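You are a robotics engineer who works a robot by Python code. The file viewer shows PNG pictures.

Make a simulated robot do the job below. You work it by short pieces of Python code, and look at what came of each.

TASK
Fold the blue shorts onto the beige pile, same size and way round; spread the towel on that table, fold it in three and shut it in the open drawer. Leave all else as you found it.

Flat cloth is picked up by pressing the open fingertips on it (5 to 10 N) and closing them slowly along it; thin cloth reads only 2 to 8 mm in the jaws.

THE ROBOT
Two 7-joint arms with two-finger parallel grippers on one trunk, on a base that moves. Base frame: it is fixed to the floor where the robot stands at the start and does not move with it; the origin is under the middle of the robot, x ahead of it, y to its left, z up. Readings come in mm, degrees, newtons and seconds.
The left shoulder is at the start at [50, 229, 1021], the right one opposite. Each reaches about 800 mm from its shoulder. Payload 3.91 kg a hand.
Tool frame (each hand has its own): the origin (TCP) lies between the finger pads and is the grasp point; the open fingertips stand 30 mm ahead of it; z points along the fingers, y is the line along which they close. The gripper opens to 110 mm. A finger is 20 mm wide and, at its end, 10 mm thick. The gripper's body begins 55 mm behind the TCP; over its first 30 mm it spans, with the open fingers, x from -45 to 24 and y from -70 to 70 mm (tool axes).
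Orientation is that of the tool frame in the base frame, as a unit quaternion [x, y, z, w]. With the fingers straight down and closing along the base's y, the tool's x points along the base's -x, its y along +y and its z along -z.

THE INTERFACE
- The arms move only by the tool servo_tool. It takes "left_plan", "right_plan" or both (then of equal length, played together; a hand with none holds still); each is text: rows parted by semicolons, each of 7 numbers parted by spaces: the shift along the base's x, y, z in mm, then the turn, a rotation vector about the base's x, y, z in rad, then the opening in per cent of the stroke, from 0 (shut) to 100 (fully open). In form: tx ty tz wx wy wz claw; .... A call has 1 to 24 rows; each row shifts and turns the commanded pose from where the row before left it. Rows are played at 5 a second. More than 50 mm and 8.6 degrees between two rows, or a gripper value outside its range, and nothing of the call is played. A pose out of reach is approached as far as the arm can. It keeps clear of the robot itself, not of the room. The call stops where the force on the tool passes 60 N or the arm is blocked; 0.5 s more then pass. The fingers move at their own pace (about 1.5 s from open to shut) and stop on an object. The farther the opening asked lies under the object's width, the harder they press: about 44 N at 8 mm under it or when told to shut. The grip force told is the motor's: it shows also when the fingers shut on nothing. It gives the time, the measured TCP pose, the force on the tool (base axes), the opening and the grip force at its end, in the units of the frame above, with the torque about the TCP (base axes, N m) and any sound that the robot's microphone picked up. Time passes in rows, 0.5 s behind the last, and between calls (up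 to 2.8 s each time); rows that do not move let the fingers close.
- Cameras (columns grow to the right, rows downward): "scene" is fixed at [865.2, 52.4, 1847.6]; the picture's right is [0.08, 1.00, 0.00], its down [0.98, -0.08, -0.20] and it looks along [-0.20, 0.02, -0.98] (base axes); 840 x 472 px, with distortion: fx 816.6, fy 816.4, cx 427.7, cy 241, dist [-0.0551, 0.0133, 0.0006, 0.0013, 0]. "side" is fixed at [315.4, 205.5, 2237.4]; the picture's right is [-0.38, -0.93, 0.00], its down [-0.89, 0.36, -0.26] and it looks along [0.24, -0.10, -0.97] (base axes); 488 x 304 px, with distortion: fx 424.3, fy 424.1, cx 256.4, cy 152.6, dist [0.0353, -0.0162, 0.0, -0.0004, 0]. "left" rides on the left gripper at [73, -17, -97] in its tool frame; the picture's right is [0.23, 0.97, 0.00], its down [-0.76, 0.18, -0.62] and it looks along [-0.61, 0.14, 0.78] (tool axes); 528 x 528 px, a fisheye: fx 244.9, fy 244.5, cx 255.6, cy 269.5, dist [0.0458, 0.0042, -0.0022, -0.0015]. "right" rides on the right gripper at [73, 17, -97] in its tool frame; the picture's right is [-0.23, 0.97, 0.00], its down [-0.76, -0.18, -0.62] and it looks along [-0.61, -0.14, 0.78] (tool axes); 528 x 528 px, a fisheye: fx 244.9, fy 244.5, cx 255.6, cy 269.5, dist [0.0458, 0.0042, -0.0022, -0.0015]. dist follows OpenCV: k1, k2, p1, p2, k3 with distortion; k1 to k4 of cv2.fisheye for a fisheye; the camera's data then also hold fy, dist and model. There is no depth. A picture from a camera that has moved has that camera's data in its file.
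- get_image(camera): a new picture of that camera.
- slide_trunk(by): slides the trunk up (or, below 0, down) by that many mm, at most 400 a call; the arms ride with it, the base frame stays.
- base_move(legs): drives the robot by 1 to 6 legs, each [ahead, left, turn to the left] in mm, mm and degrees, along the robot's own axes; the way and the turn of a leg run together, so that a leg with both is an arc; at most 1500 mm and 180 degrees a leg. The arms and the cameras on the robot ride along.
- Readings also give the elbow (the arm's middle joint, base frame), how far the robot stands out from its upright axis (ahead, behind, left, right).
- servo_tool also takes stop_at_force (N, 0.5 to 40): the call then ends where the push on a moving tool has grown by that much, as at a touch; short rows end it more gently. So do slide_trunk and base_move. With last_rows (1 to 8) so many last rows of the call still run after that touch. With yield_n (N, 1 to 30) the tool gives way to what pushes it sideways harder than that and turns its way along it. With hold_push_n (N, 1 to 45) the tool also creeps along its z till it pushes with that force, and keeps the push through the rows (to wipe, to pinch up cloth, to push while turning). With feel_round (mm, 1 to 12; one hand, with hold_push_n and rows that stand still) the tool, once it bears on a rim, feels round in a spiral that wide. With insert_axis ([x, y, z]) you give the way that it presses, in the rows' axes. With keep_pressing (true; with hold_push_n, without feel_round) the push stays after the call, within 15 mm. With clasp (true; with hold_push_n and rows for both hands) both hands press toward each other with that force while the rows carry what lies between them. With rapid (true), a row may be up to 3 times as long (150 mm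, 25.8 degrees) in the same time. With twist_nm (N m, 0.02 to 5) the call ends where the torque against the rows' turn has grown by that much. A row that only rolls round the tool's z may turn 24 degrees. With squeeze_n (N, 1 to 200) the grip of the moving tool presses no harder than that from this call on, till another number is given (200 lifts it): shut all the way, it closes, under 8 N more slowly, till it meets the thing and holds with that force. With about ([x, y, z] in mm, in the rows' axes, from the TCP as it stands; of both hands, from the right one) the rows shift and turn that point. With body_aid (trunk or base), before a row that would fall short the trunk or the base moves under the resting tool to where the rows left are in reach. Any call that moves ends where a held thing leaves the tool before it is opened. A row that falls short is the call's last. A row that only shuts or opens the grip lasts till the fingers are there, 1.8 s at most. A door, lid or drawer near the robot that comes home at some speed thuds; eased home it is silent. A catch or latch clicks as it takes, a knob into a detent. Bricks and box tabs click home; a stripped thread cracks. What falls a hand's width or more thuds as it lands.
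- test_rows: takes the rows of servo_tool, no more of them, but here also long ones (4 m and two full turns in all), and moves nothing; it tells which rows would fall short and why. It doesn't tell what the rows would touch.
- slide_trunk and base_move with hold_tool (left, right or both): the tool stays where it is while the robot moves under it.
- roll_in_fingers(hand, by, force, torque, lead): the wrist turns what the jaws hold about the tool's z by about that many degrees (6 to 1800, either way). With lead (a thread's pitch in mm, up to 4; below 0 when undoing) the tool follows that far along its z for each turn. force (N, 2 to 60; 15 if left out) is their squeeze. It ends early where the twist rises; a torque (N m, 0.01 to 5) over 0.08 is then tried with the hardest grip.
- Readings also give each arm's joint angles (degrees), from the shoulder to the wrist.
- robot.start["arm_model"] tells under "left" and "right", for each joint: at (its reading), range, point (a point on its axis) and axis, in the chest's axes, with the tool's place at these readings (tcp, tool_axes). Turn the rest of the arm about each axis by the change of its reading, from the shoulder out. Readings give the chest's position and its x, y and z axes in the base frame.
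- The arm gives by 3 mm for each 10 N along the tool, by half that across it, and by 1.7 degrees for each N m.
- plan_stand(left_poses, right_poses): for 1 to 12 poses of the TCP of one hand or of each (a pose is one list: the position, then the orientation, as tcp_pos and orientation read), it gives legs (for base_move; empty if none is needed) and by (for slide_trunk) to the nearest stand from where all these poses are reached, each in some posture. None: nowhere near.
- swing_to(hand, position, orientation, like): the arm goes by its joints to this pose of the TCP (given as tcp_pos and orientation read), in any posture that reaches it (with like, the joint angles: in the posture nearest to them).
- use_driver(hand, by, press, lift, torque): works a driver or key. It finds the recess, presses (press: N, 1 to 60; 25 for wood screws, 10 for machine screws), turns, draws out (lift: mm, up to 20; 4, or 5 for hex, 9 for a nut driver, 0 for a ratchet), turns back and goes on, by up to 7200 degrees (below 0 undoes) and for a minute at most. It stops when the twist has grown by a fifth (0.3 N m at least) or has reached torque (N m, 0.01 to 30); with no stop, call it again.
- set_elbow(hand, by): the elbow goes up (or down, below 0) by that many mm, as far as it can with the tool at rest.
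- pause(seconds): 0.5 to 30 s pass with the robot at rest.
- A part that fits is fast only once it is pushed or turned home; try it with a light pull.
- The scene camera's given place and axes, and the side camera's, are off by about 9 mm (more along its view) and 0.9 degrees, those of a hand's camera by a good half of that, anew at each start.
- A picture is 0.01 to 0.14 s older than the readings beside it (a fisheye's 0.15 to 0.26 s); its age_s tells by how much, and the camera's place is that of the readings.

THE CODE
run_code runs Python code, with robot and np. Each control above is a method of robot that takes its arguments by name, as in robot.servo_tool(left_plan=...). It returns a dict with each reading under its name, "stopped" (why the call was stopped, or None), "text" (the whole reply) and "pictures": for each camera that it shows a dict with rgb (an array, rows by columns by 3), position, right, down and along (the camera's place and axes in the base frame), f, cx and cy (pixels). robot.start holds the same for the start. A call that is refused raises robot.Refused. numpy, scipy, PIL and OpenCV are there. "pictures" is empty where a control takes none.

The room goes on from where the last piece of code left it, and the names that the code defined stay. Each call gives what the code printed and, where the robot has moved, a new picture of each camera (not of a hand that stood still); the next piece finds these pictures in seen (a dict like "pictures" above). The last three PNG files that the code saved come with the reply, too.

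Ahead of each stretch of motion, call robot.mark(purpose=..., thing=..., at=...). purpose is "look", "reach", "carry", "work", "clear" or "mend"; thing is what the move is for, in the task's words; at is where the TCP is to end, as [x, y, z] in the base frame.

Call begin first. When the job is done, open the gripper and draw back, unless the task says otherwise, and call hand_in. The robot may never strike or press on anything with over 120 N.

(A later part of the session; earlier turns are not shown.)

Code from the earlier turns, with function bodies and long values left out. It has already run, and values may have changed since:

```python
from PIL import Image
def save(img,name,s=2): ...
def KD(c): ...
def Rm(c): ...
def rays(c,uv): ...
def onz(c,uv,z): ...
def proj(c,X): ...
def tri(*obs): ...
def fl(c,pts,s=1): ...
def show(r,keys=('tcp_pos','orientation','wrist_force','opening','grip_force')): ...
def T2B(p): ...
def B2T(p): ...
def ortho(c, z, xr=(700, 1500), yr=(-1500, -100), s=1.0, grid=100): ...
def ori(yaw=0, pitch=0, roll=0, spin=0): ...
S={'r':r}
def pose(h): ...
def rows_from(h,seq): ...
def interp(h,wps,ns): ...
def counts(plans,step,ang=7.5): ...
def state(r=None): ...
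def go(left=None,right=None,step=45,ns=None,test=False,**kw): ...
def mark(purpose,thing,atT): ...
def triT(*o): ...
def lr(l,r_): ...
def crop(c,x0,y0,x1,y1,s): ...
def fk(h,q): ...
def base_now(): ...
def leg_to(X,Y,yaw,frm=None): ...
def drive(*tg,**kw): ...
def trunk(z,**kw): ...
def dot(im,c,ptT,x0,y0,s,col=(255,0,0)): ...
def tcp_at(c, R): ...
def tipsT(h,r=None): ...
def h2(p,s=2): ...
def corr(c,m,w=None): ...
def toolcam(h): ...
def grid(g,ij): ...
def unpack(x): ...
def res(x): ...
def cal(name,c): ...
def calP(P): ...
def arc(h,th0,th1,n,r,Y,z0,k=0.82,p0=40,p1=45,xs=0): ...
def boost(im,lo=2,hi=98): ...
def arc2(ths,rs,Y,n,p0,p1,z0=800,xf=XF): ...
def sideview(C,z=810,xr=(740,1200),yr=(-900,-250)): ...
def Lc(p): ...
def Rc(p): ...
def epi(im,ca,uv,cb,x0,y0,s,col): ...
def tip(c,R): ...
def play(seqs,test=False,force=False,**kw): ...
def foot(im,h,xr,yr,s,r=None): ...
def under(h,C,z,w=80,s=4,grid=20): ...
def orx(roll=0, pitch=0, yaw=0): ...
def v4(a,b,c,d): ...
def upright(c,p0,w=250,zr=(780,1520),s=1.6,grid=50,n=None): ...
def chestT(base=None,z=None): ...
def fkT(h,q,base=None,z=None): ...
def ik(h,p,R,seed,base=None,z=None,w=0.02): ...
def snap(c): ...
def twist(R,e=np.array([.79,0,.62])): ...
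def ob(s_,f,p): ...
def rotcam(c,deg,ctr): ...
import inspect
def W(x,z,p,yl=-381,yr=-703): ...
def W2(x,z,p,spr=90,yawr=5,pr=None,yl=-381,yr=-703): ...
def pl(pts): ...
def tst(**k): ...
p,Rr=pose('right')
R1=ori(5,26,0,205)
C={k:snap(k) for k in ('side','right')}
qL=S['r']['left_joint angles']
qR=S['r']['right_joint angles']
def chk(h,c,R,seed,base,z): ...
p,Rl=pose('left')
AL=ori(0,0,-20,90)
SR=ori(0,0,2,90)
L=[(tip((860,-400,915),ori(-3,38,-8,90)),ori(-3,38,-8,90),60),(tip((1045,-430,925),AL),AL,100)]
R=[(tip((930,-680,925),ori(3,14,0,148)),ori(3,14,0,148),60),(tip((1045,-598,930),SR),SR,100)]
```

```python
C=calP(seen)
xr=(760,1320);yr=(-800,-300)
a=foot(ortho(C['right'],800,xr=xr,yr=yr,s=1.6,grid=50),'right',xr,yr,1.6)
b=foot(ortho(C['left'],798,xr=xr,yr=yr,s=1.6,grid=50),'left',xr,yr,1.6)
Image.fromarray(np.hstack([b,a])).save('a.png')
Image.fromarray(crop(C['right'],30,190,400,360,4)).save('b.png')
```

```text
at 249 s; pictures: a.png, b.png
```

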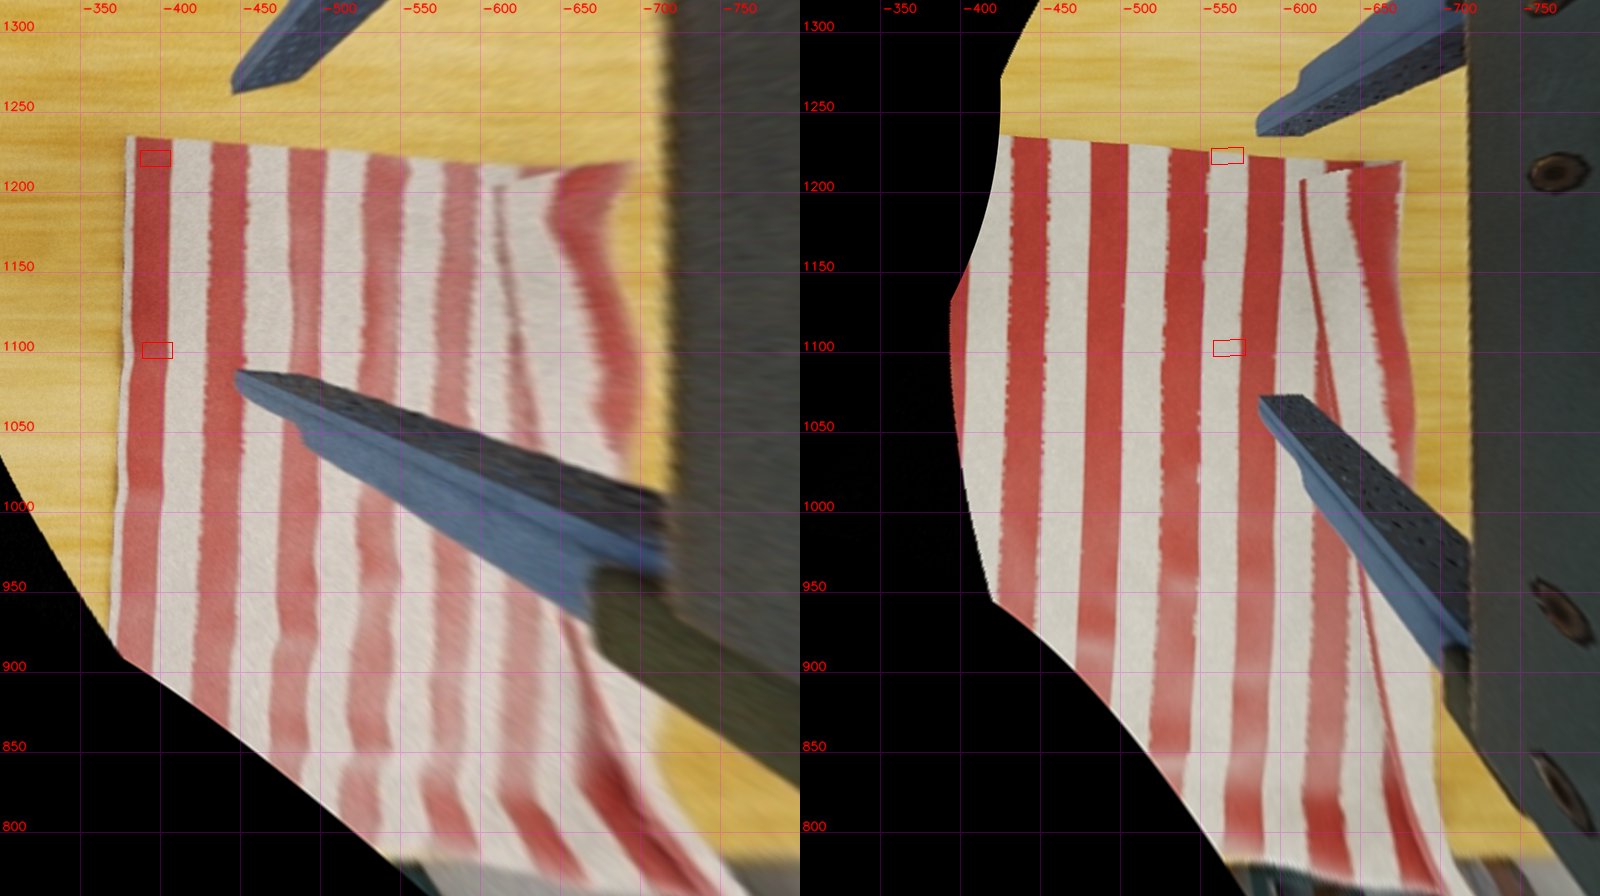

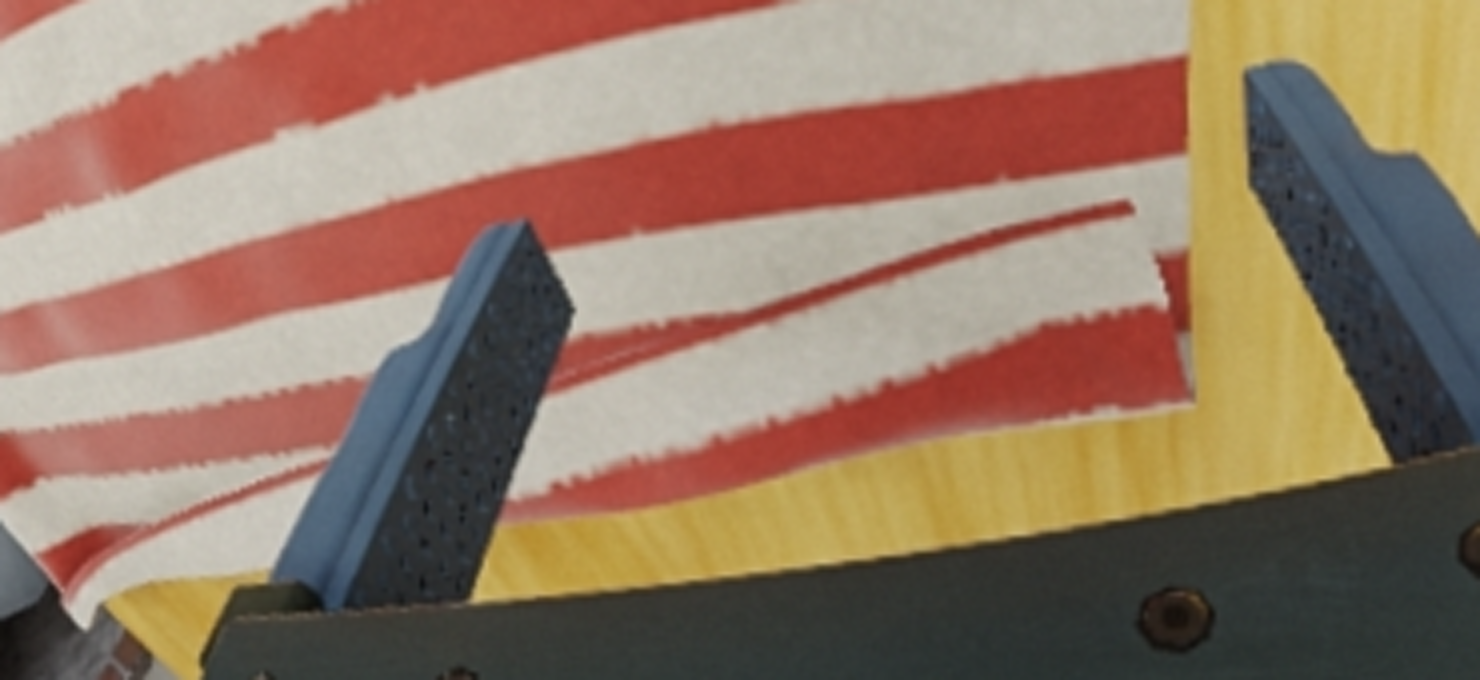

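```python
mark('reach','towel',(1125,-500,832))
r=go(left=[(tcp_at((1125,-420,812),AL),AL,100),(tcp_at((1125,-425,803),AL),AL,100)],right=[(tcp_at((1125,-580,817),SR),SR,100),(tcp_at((1125,-582,809),SR),SR,100)],ns=[2,1])
mark('work','towel',(1125,-415,828))
r=robot.servo_tool(left_plan=';'.join(['0 0 0 0 0 0 100']*4),hold_push_n=8,keep_pressing=True);S['r']=r;state()
p,_=pose('right')
r=go(right=[(p+[0,0,-12],SR,100)],ns=[6],stop_at_force=2.5)
print(tipsT('left').round(1),tipsT('right').round(1))
```

```text
stopped: None t 250.0 base [ 555.8 -540.9] -3.2 chest z 1169.9
 left: T[1125.  -424.8  833.5] z-axis[  0. -34. -94.] y-axis[100.   0.   0.] F[0.2 0.8 0.4] open 110.0 grip 0.1 q[ 69.  24. -82.  61.  90. -69. -58.] elbow[ 878. -199. 1068.]
 right: T[1124.8 -580.3  837.5] z-axis[   0.    4. -100.] y-axis[100.   0.   0.] F[ 0.  -0.1  0.1] open 110.0 grip 0.1 q[ 77.   8. -95.  53. -95.  75. -43.] elbow[ 911. -787. 1097.]
  ["left joints allow a turn about the tool's z of: [110.0, -230.0]", "right joints allow a turn about the tool's z of: [210.0, -120.0]"]
stopped: None t 250.9 base [ 555.7 -540.9] -3.2 chest z 1170.0
 left: T[1125.4 -427.2  828.3] z-axis[  0. -34. -94.] y-axis[100.   0.   0.] F[-0.9  1.8  6.8] open 110.0 grip 0.1 q[ 68.  23. -82.  60.  90. -68. -58.] elbow[ 878. -202. 1065.]
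 right: T[1124.8 -580.   838.4] z-axis[   0.    4. -100.] y-axis[100.   0.   0.] F[ 0.  -0.1  0.1] open 110.0 grip 0.1 q[ 77.   8. -95.  53. -95.  75. -44.] elbow[ 911. -787. 1098.]
  ["left joints allow a turn about the tool's z of: [110.0, -230.0]"]
stopped: stopped in row 5 (right hand): the force on the tool changed by as much as was asked; the commanded pose now lies on the row's line, as far along as the tool got t 252.4 base [ 555.8 -540.9] -3.2 chest z 1169.8
 left: T[1125.8 -427.7  828.3] z-axis[  0. -34. -94.] y-axis[100.   0.   0.] F[-0.9  1.9  7.3] open 110.0 grip 0.1 q[ 68.  23. -82.  60.  90. -68. -58.] elbow[ 878. -203. 1065.]
 right: T[1125.1 -580.4  833.6] z-axis[   0.    4. -100.] y-axis[100.   0.   0.] F[-0.2  0.5  1.5] open 110.0 grip 0.1 q[ 76.   8. -95.  52. -96.  75. -44.] elbow[ 910. -785. 1095.]
  ["right joints allow a turn about the tool's z of: [220.0, -120.0]", "stopped in row 5 (right hand): the force on the tool changed by as much as was asked; the commanded pose now lies on the row's line, as far along as the tool got"]
[[1070.9 -428.8  796.6]
 [1060.9 -428.8  796.6]
 [1070.9 -447.6  803.5]
 [1180.9 -428.5  796.8]
 [1190.9 -428.5  796.8]
 [1180.9 -447.3  803.7]] [[1070.2 -569.3  803.7]
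 [1060.2 -569.3  803.7]
 [1070.2 -589.3  803. ]
 [1180.2 -569.3  804.2]
 [1190.2 -569.3  804.3]
 [1180.2 -589.3  803.5]]
at 252 s; pictures: scene, right, left, side
```

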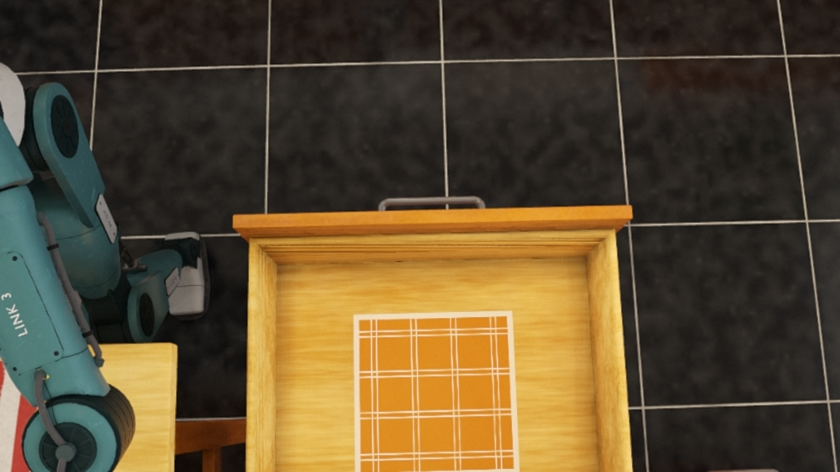

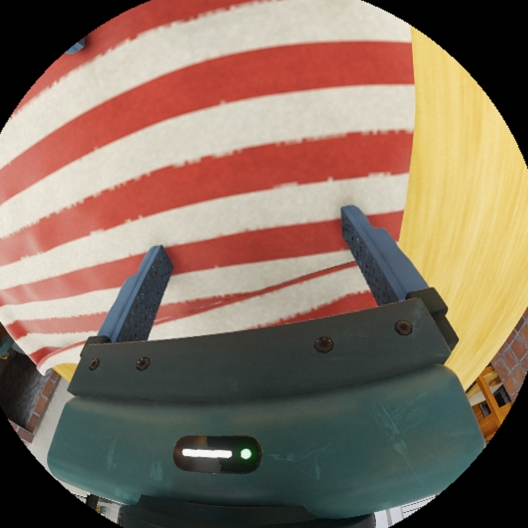

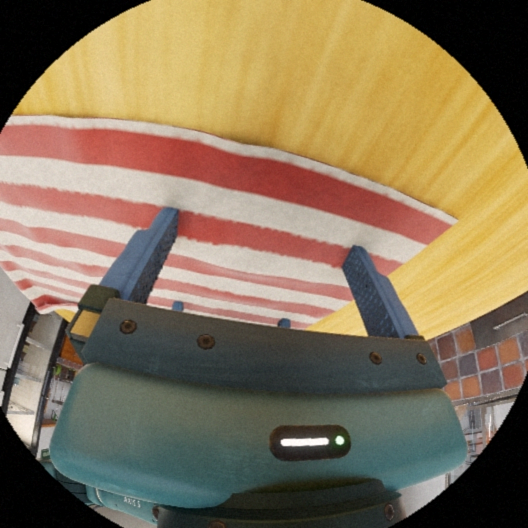

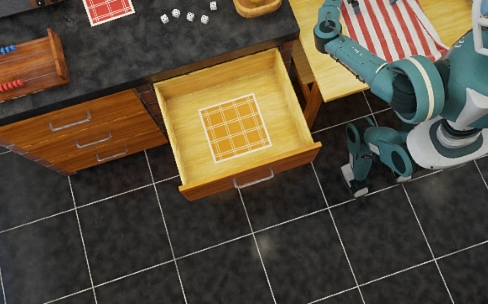

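```python
mark('work','towel',(1125,-745,860))
p,_=pose('right')
r=go(right=[(p+[0,-10,0.6],SR,100),(p+[0,-155,0.6],SR,100),(p+[-10,-168,40],SR,100)],ns=[1,10,2])
C={k:snap(k) for k in ('side','right','left')}
xr=(760,1320);yr=(-850,-350)
a=foot(ortho(C['right'],800,xr=xr,yr=yr,s=1.6,grid=50),'right',xr,yr,1.6)
b=ortho(C['side'],798,xr=xr,yr=yr,s=1.6,grid=50)
Image.fromarray(np.hstack([b,a])).save('a.png')
```

```text
stopped: None t 256.2 base [ 555.7 -540.9] -3.2 chest z 1169.9
 left: T[1125.6 -428.3  828.3] z-axis[  0. -35. -94.] y-axis[100.   0.   0.] F[0.1 0.8 8.6] open 110.0 grip 0.1 q[ 68.  23. -82.  60.  90. -68. -58.] elbow[ 878. -203. 1064.]
 right: T[1115.4 -748.9  872.8] z-axis[  -1.    3. -100.] y-axis[100.   0.  -1.] F[ 0.2  0.  -0.1] open 110.0 grip 0.1 q[ 80.  34. -93.  71. -94.  78. -52.] elbow[ 875. -921. 1122.]
  ["right joints allow a turn about the tool's z of: [220.0, -120.0]"]
at 256 s; pictures: scene, right, side, a.png
```

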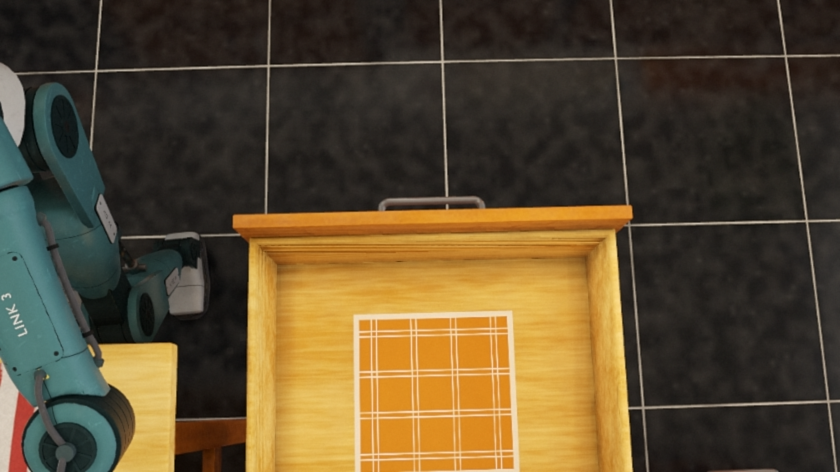

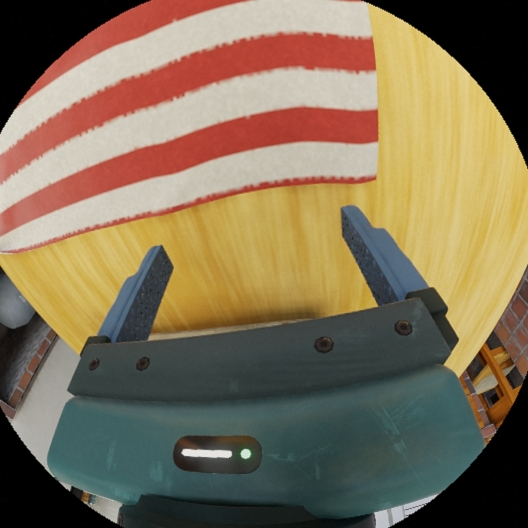

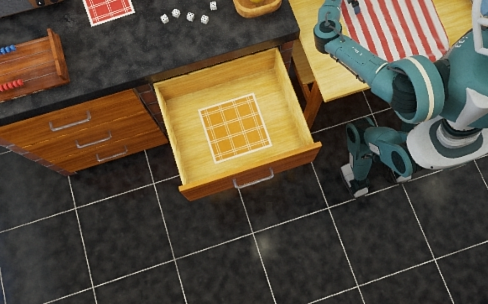

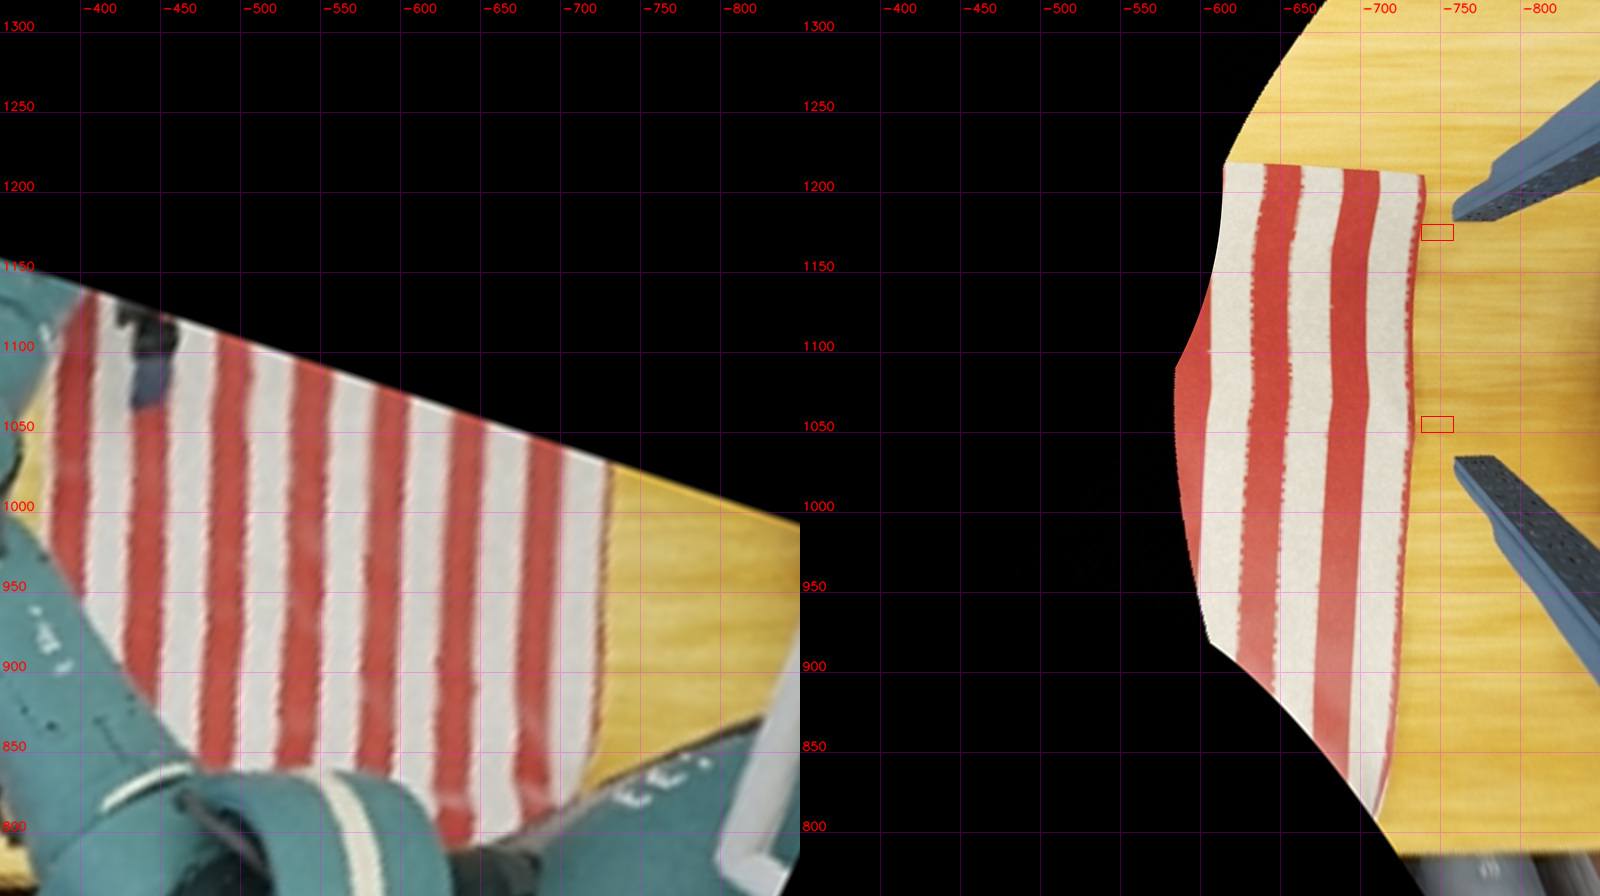

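```python
mark('reach','towel',(830,-540,900))
NL=ori(-3,4,0,90);NR=ori(-3,4,0,90)
p,_=pose('left');pr,_=pose('right')
L=[(p+[0,8,35],AL,100),(tip((835,-385,870),NL),NL,42)]
R=[(pr+[-25,5,12],SR,100),(tip((830,-695,875),NR),NR,42)]
print(tst(left=L,right=R))
r=go(left=L,right=R,step=38)
C={k:snap(k) for k in ('side','right','left')}
xr=(740,1300);yr=(-800,-300)
a=foot(ortho(C['right'],802,xr=xr,yr=yr,s=1.6,grid=50),'right',xr,yr,1.6)
b=foot(ortho(C['left'],797,xr=xr,yr=yr,s=1.6,grid=50),'left',xr,yr,1.6)
Image.fromarray(np.hstack([b,a])).save('a.png')
Image.fromarray(np.hstack([under('left',C,797),under('right',C,802)])).save('b.png')
```

```text
every row is in reach
stopped: None t 258.6 base [ 555.8 -540.9] -3.2 chest z 1170.3
 left: T[ 832.3 -384.4  895.9] z-axis[   7.    0. -100.] y-axis[100.  -5.   7.] F[0.3 0.5 0.4] open 46.0 grip 0.1 q[ 71.  49. -93. 141.  65. -89.  -1.] elbow[ 808.  -84. 1099.]
 right: T[ 828.6 -695.6  905. ] z-axis[   7.    0. -100.] y-axis[100.  -5.   7.] F[-0.3 -0.1 -0.1] open 46.3 grip 0.0 q[  78.   52.  -99.  143. -113.   86.    7.] elbow[ 814. -995. 1125.]
  ["left joints allow a turn about the tool's z of: [180.0, -190.0]", "right joints allow a turn about the tool's z of: [170.0, -190.0]"]
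at 259 s; pictures: scene, right, left, side, a.png, b.png
```

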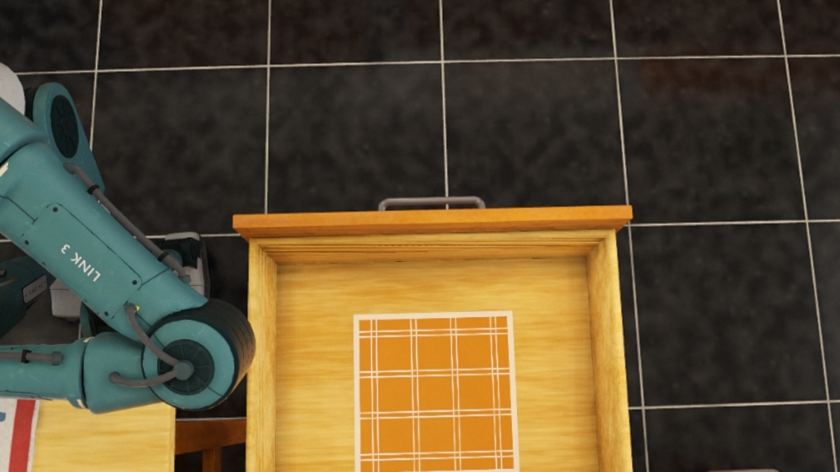

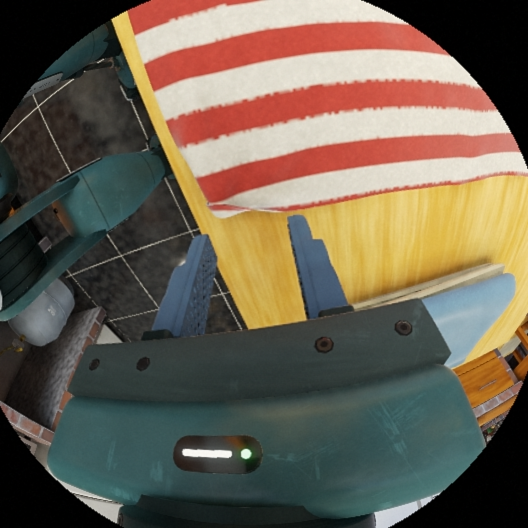

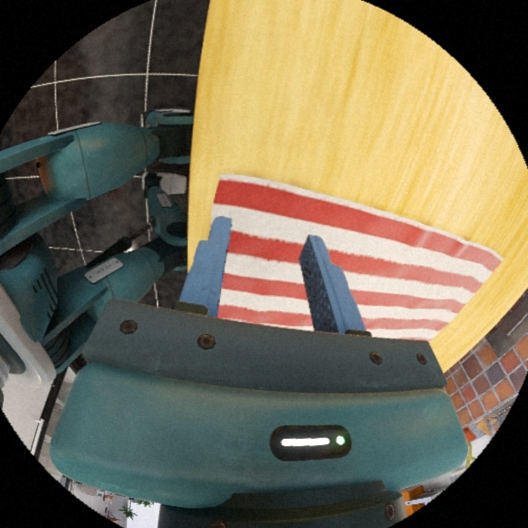

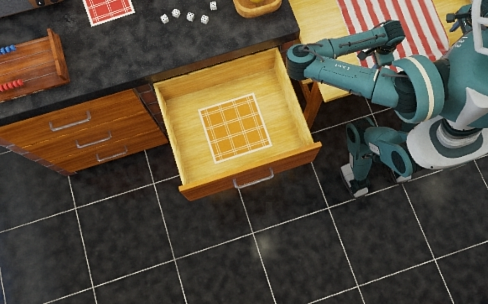

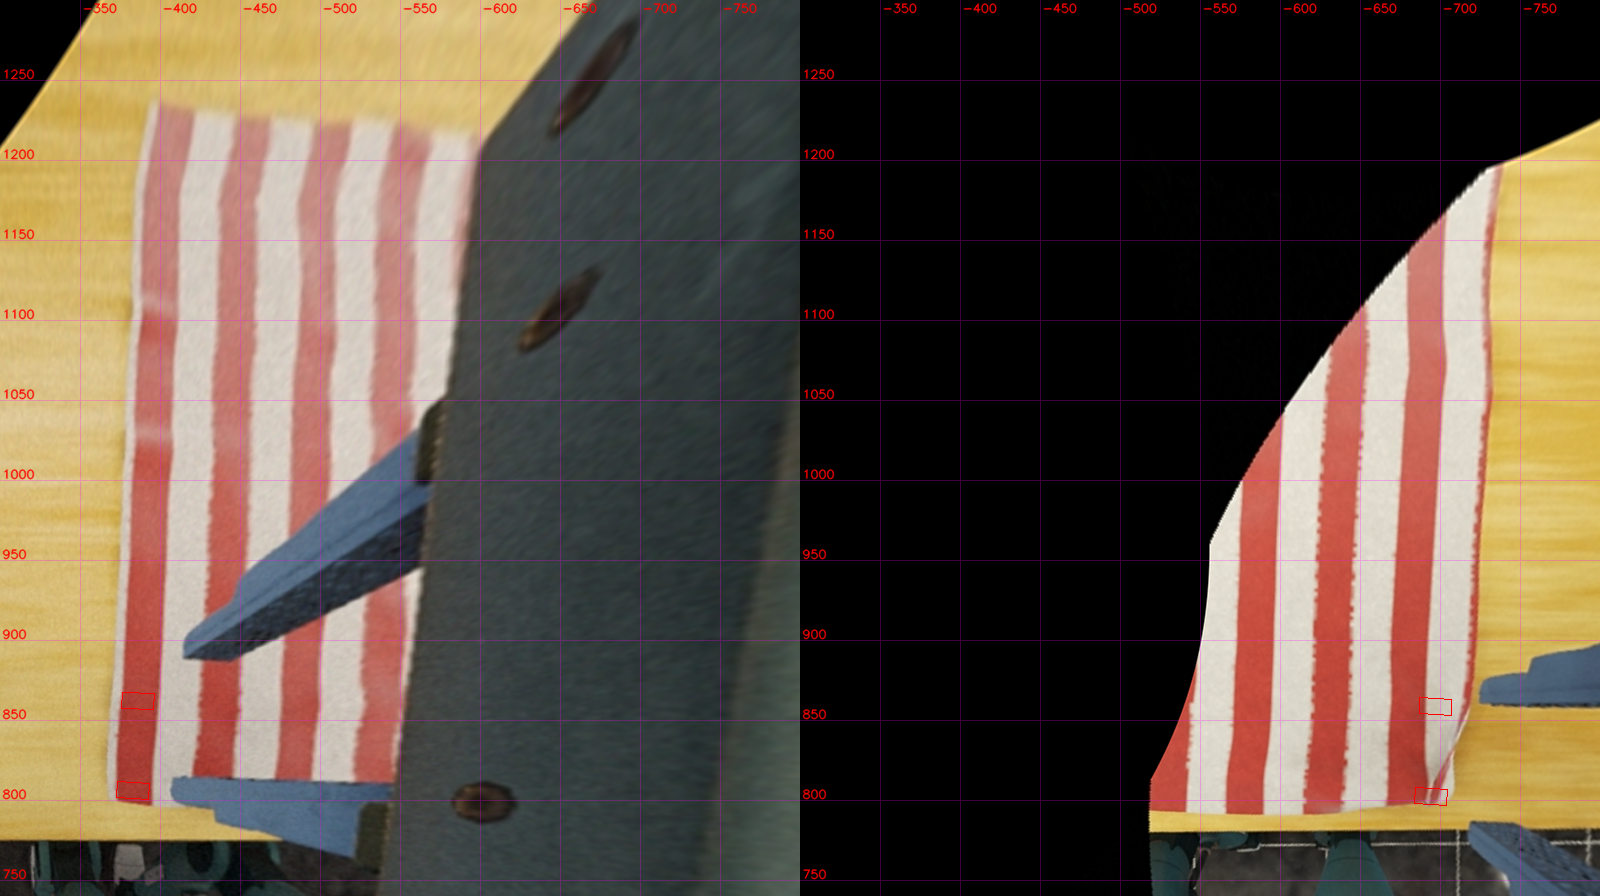

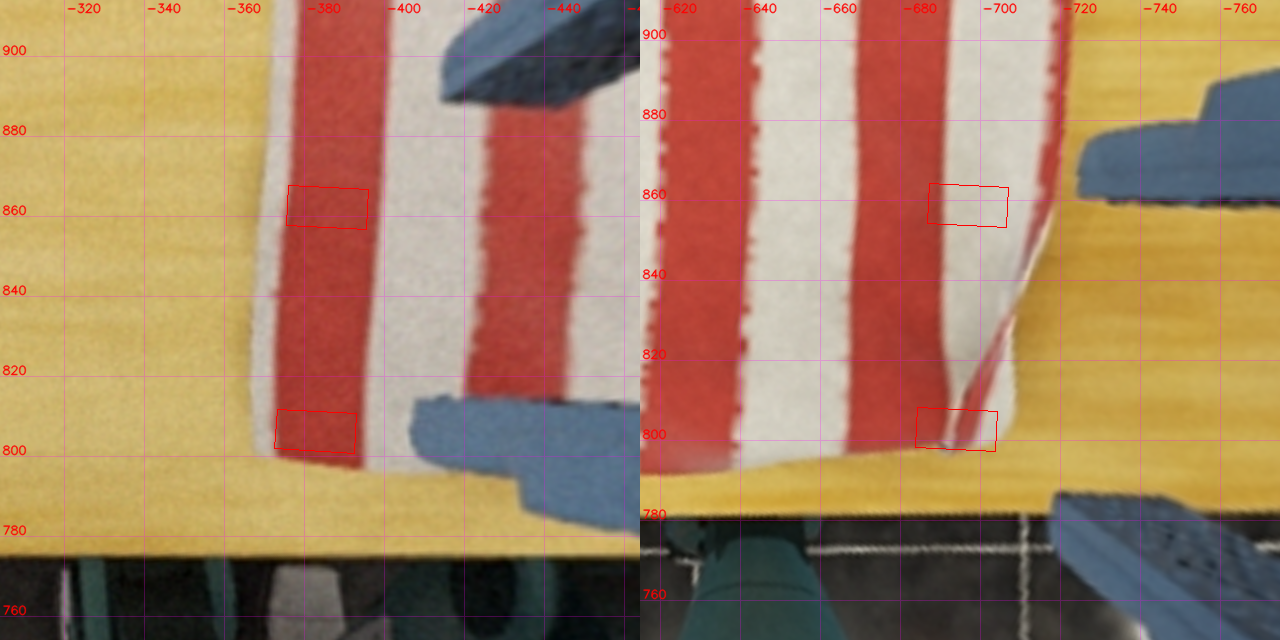

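```python
Image.fromarray(crop(C['right'],150,120,320,240,7)).save('a.png')
Image.fromarray(crop(C['side'],380,0,488,100,8)).save('b.png')
import re
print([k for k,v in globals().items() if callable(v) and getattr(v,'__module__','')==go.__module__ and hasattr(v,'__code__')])
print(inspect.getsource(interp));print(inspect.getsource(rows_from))
```

```text
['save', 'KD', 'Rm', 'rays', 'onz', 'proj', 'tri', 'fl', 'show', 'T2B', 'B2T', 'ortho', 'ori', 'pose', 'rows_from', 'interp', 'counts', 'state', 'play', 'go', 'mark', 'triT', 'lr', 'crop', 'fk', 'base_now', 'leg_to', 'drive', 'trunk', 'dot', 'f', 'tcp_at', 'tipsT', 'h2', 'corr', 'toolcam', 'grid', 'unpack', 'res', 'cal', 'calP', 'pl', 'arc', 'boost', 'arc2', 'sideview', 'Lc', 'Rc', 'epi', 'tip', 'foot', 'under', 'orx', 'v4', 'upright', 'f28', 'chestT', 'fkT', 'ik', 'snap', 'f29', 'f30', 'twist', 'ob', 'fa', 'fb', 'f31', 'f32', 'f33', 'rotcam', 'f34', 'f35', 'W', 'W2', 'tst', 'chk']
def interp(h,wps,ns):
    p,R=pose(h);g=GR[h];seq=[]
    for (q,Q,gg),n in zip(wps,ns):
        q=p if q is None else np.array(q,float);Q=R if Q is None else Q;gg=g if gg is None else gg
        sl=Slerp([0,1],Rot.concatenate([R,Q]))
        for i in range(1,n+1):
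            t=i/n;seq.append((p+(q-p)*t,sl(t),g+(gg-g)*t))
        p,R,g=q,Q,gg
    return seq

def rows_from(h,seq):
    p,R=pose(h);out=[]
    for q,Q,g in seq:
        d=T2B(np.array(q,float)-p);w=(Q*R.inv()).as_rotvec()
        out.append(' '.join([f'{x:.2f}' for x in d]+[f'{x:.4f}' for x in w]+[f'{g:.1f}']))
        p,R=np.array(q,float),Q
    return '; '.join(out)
at 259 s; pictures: a.png, b.png
```

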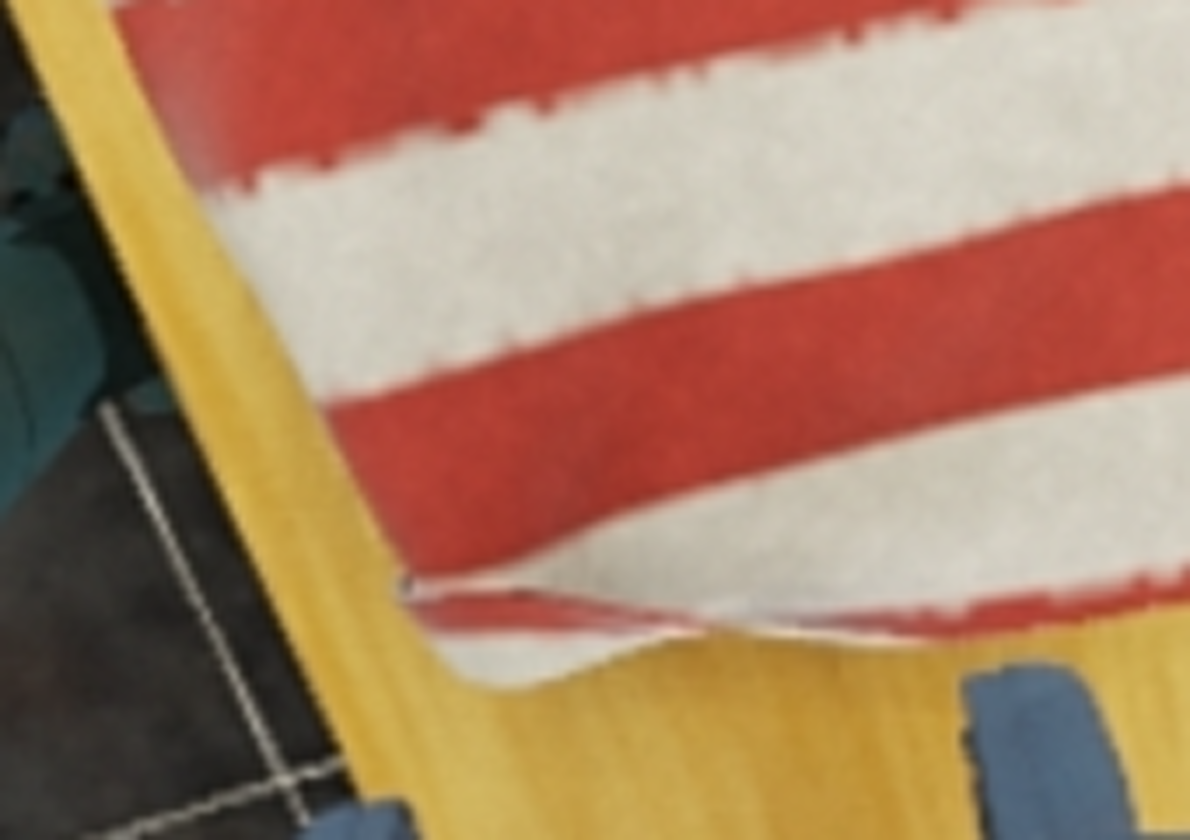

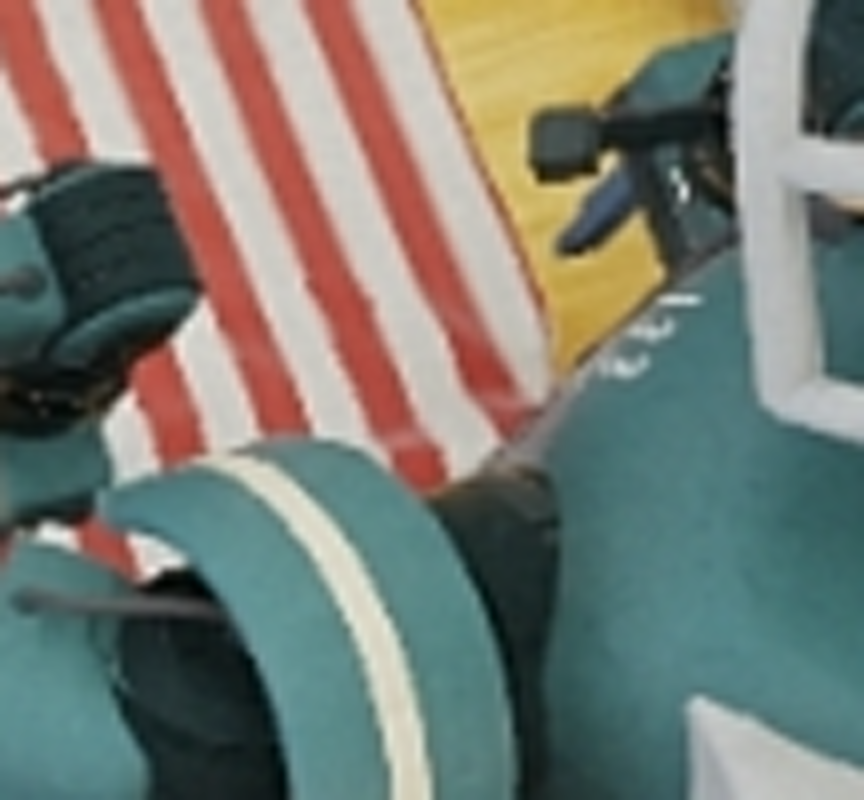

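```python
def pinch(dirs,op,n=10,push=6,pre=3):
    # dirs: hand -> unit vector (table frame) from the outer finger to the inner one
    seqs={}
    for h,d in dirs.items():
        p,R=pose(h);d=np.array(d,float);s=[(p,R,op)]*pre
        for i in range(1,n+1): s.append((p+d*op*1.1/2*i/n,R,op*(1-i/n)))
        s+= [s[-1]]*3;seqs[h]=s
    return play(seqs,hold_push_n=push)
mark('reach','towel',(810,-530,832))
L=[(tip((812,-383,820),NL),NL,36),(tip((811,-383,801),NL),NL,36)]
R=[(tip((811,-677,825),NR),NR,36),(tip((809.5,-677,806),NR),NR,36)]
r=go(left=L,right=R,ns=[3,2])
C={k:snap(k) for k in ('right','left')}
Image.fromarray(np.hstack([under('left',C,797),under('right',C,802)])).save('b.png')
print(tipsT('left').round(1),tipsT('right').round(1))
```

```text
stopped: None t 260.5 base [ 555.7 -540.9] -3.2 chest z 1170.5
 left: T[ 808.7 -383.5  831.2] z-axis[   7.   -1. -100.] y-axis[100.  -5.   7.] F[0.1 0.7 0.5] open 39.0 grip 0.1 q[  63.   49. -102.  138.   50.  -83.    0.] elbow[ 796.  -86. 1068.]
 right: T[ 806.6 -676.4  836.7] z-axis[   7.    0. -100.] y-axis[100.  -6.   7.] F[-0.4 -0.1  0.2] open 39.3 grip 0.1 q[  69.   45. -107.  139. -128.   82.   13.] elbow[ 826. -970. 1082.]
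  ["left joints allow a turn about the tool's z of: [200.0, -210.0]", "right joints allow a turn about the tool's z of: [190.0, -210.0]"]
[[ 791.8 -372.7  799.9]
 [ 781.8 -372.1  799.3]
 [ 790.7 -392.6  800. ]
 [ 830.6 -374.7  802.5]
 [ 840.6 -375.3  803.2]
 [ 829.5 -394.7  802.6]] [[ 789.6 -665.3  805.5]
 [ 779.7 -664.7  804.8]
 [ 788.5 -685.2  805.4]
 [ 828.8 -667.6  808.1]
 [ 838.7 -668.1  808.8]
 [ 827.6 -687.5  808.1]]
at 261 s; pictures: scene, right, left, side, b.png
```

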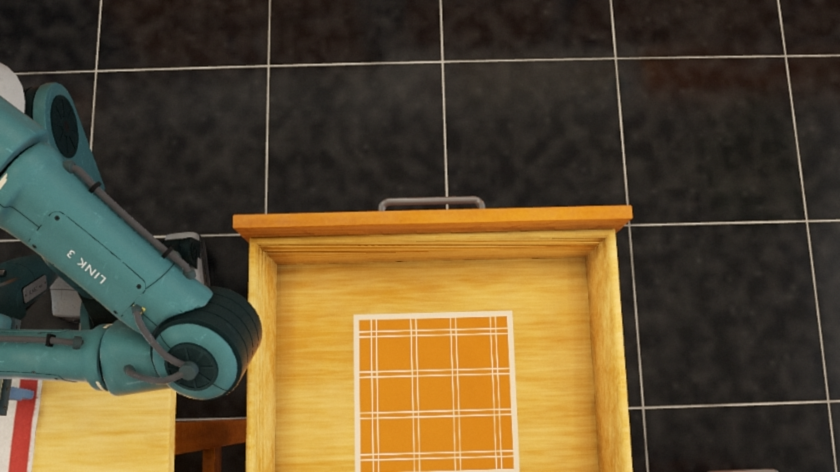

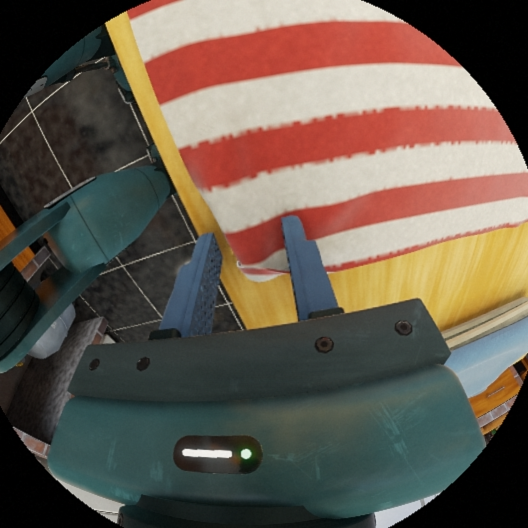

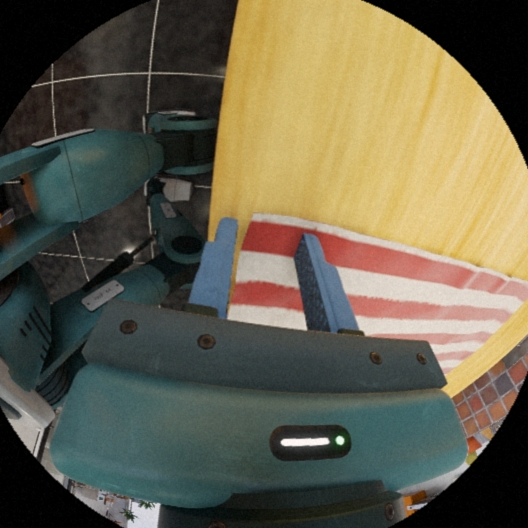

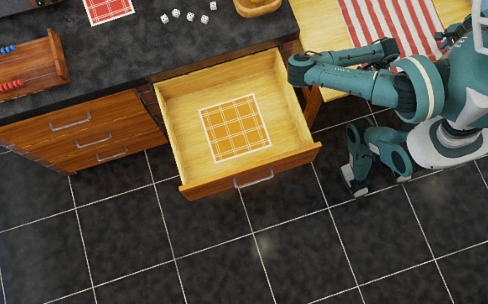

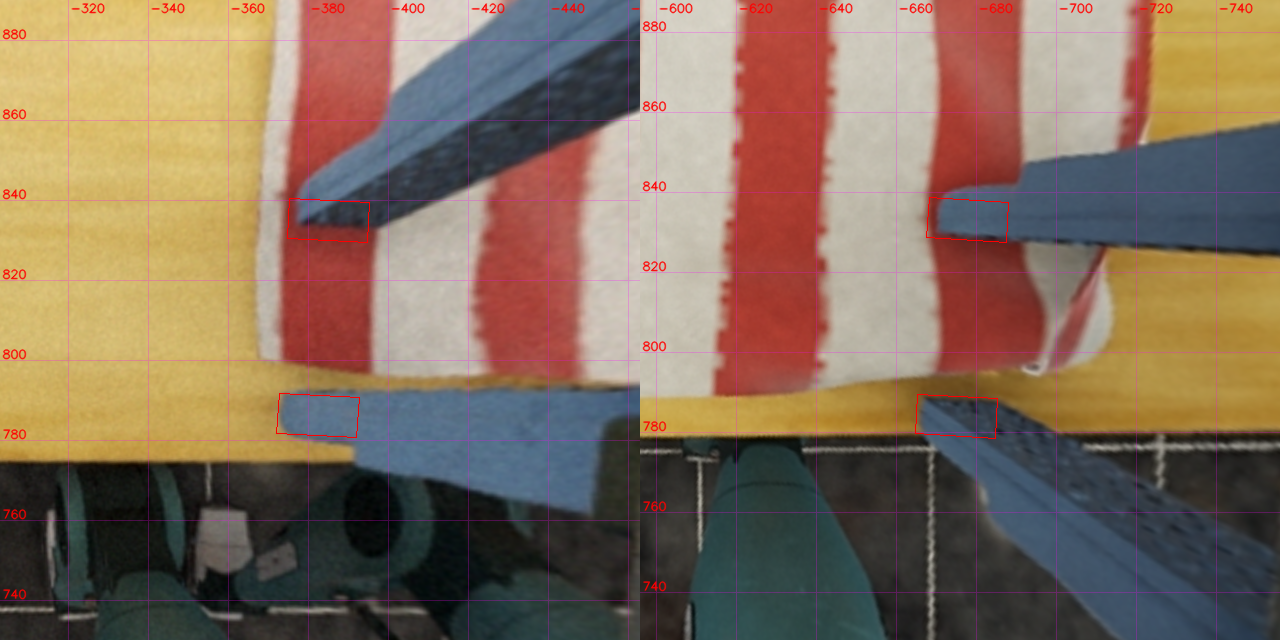

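```python
ax=np.array([np.cos(np.radians(-3)),np.sin(np.radians(-3)),0])
mark('work','towel',(830,-530,830))
r=pinch({'left':ax,'right':ax},36)
C={k:snap(k) for k in ('right','left')}
Image.fromarray(np.hstack([crop(C['left'],170,160,370,340,3.5),crop(C['right'],150,160,350,340,3.5)])).save('b.png')
print(tipsT('left').round(1),tipsT('right').round(1))
```

```text
stopped: None t 263.9 base [ 555.7 -540.9] -3.2 chest z 1170.5
 left: T[ 828.5 -385.1  829.2] z-axis[   7.   -1. -100.] y-axis[100.  -5.   7.] F[-1.6  0.9  5.9] open 2.6 grip 31.3 q[  64.   48. -100.  135.   52.  -82.   -2.] elbow[ 800.  -88. 1070.]
 right: T[ 826.2 -676.5  832.1] z-axis[   7.    0. -100.] y-axis[100.  -5.   7.] F[-2.4 -0.8  5.7] open 8.6 grip 36.1 q[  70.   45. -106.  136. -127.   80.   10.] elbow[ 827. -970. 1084.]
  ["left joints allow a turn about the tool's z of: [190.0, -210.0]", "right joints allow a turn about the tool's z of: [200.0, -200.0]"]
[[ 829.8 -375.4  799.1]
 [ 819.9 -374.8  798.4]
 [ 828.8 -395.3  799.2]
 [ 832.4 -375.5  799.3]
 [ 842.4 -376.   800. ]
 [ 831.4 -395.5  799.4]] [[ 824.7 -666.2  801.9]
 [ 814.7 -665.7  801.2]
 [ 823.6 -686.2  801.8]
 [ 833.2 -666.7  802.5]
 [ 843.2 -667.2  803.3]
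 [ 832.2 -686.7  802.5]]
at 264 s; pictures: scene, right, left, side, b.png
```

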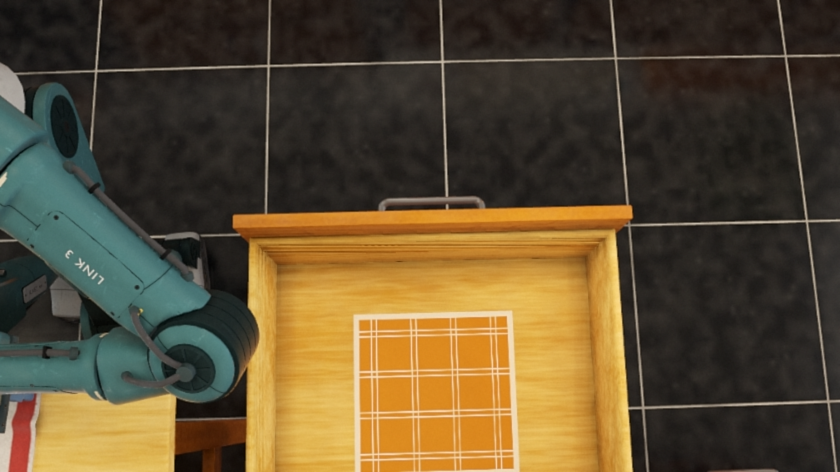

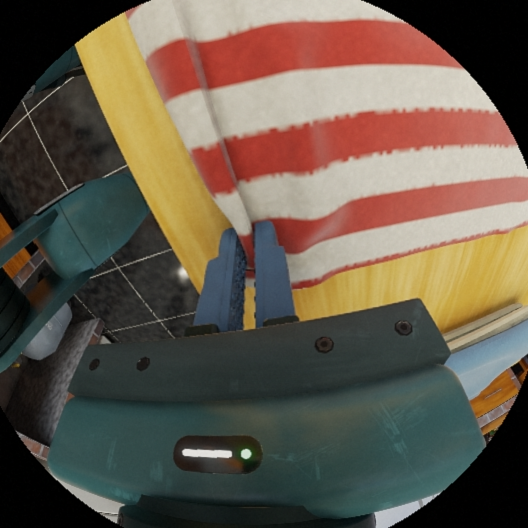

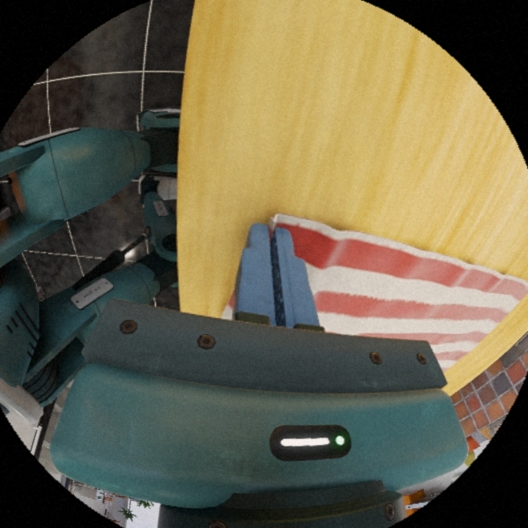

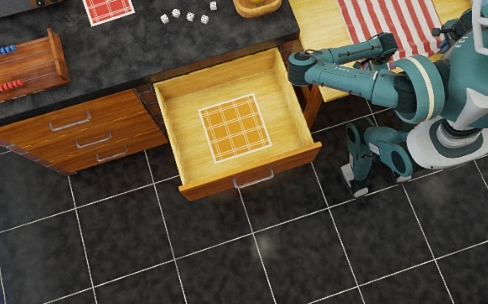

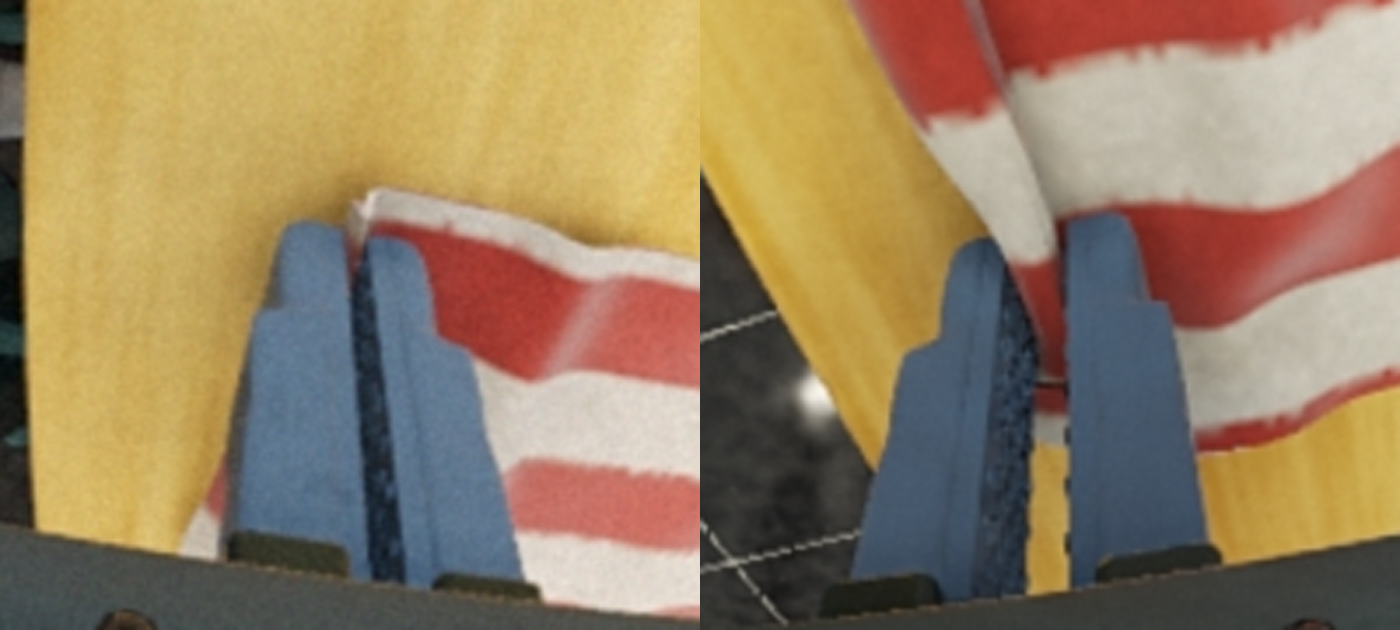

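```python
mark('work','towel',(835,-530,950))
def TT(x,h,pitch,dy=0,xr=0):
    Q=ori(-3,pitch,0,90)
    return (tip((x,-385+dy,798+h),Q),Q,0),(tip((x+xr,-677+dy,802+h),Q),Q,0)
a=[TT(831,30,0,0,-3),TT(832,122,-16,0,-8)]
L=[x[0] for x in a];R=[x[1] for x in a]
print(tst(left=L,right=R))
r=go(left=L,right=R,step=18)
C={k:snap(k) for k in ('side','right','left')}
xr=(740,1300);yr=(-800,-300)
a=foot(ortho(C['right'],802,xr=xr,yr=yr,s=1.6,grid=50),'right',xr,yr,1.6)
b=foot(ortho(C['left'],797,xr=xr,yr=yr,s=1.6,grid=50),'left',xr,yr,1.6)
Image.fromarray(np.hstack([b,a])).save('a.png')
```

```text
every row is in reach
stopped: None t 266.2 base [ 555.7 -540.9] -3.2 chest z 1170.4
 left: T[ 840.9 -385.4  947.2] z-axis[-28.   1. -96.] y-axis[ 96.  -5. -28.] F[0.1 0.  0.3] open 2.6 grip 30.8 q[ 77.  46. -85. 128.  96. -95. -11.] elbow[ 825.  -95. 1122.]
 right: T[ 833.2 -677.7  951. ] z-axis[-28.   1. -96.] y-axis[ 96.  -5. -28.] F[-0.1  0.6 -0.2] open 6.5 grip 26.1 q[ 82.  47. -90. 130. -82.  90.  -3.] elbow[ 836. -976. 1140.]
  ["left joints allow a turn about the tool's z of: [160.0, -180.0]", "right joints allow a turn about the tool's z of: [180.0, -170.0]"]
at 266 s; pictures: scene, right, left, side, a.png
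```

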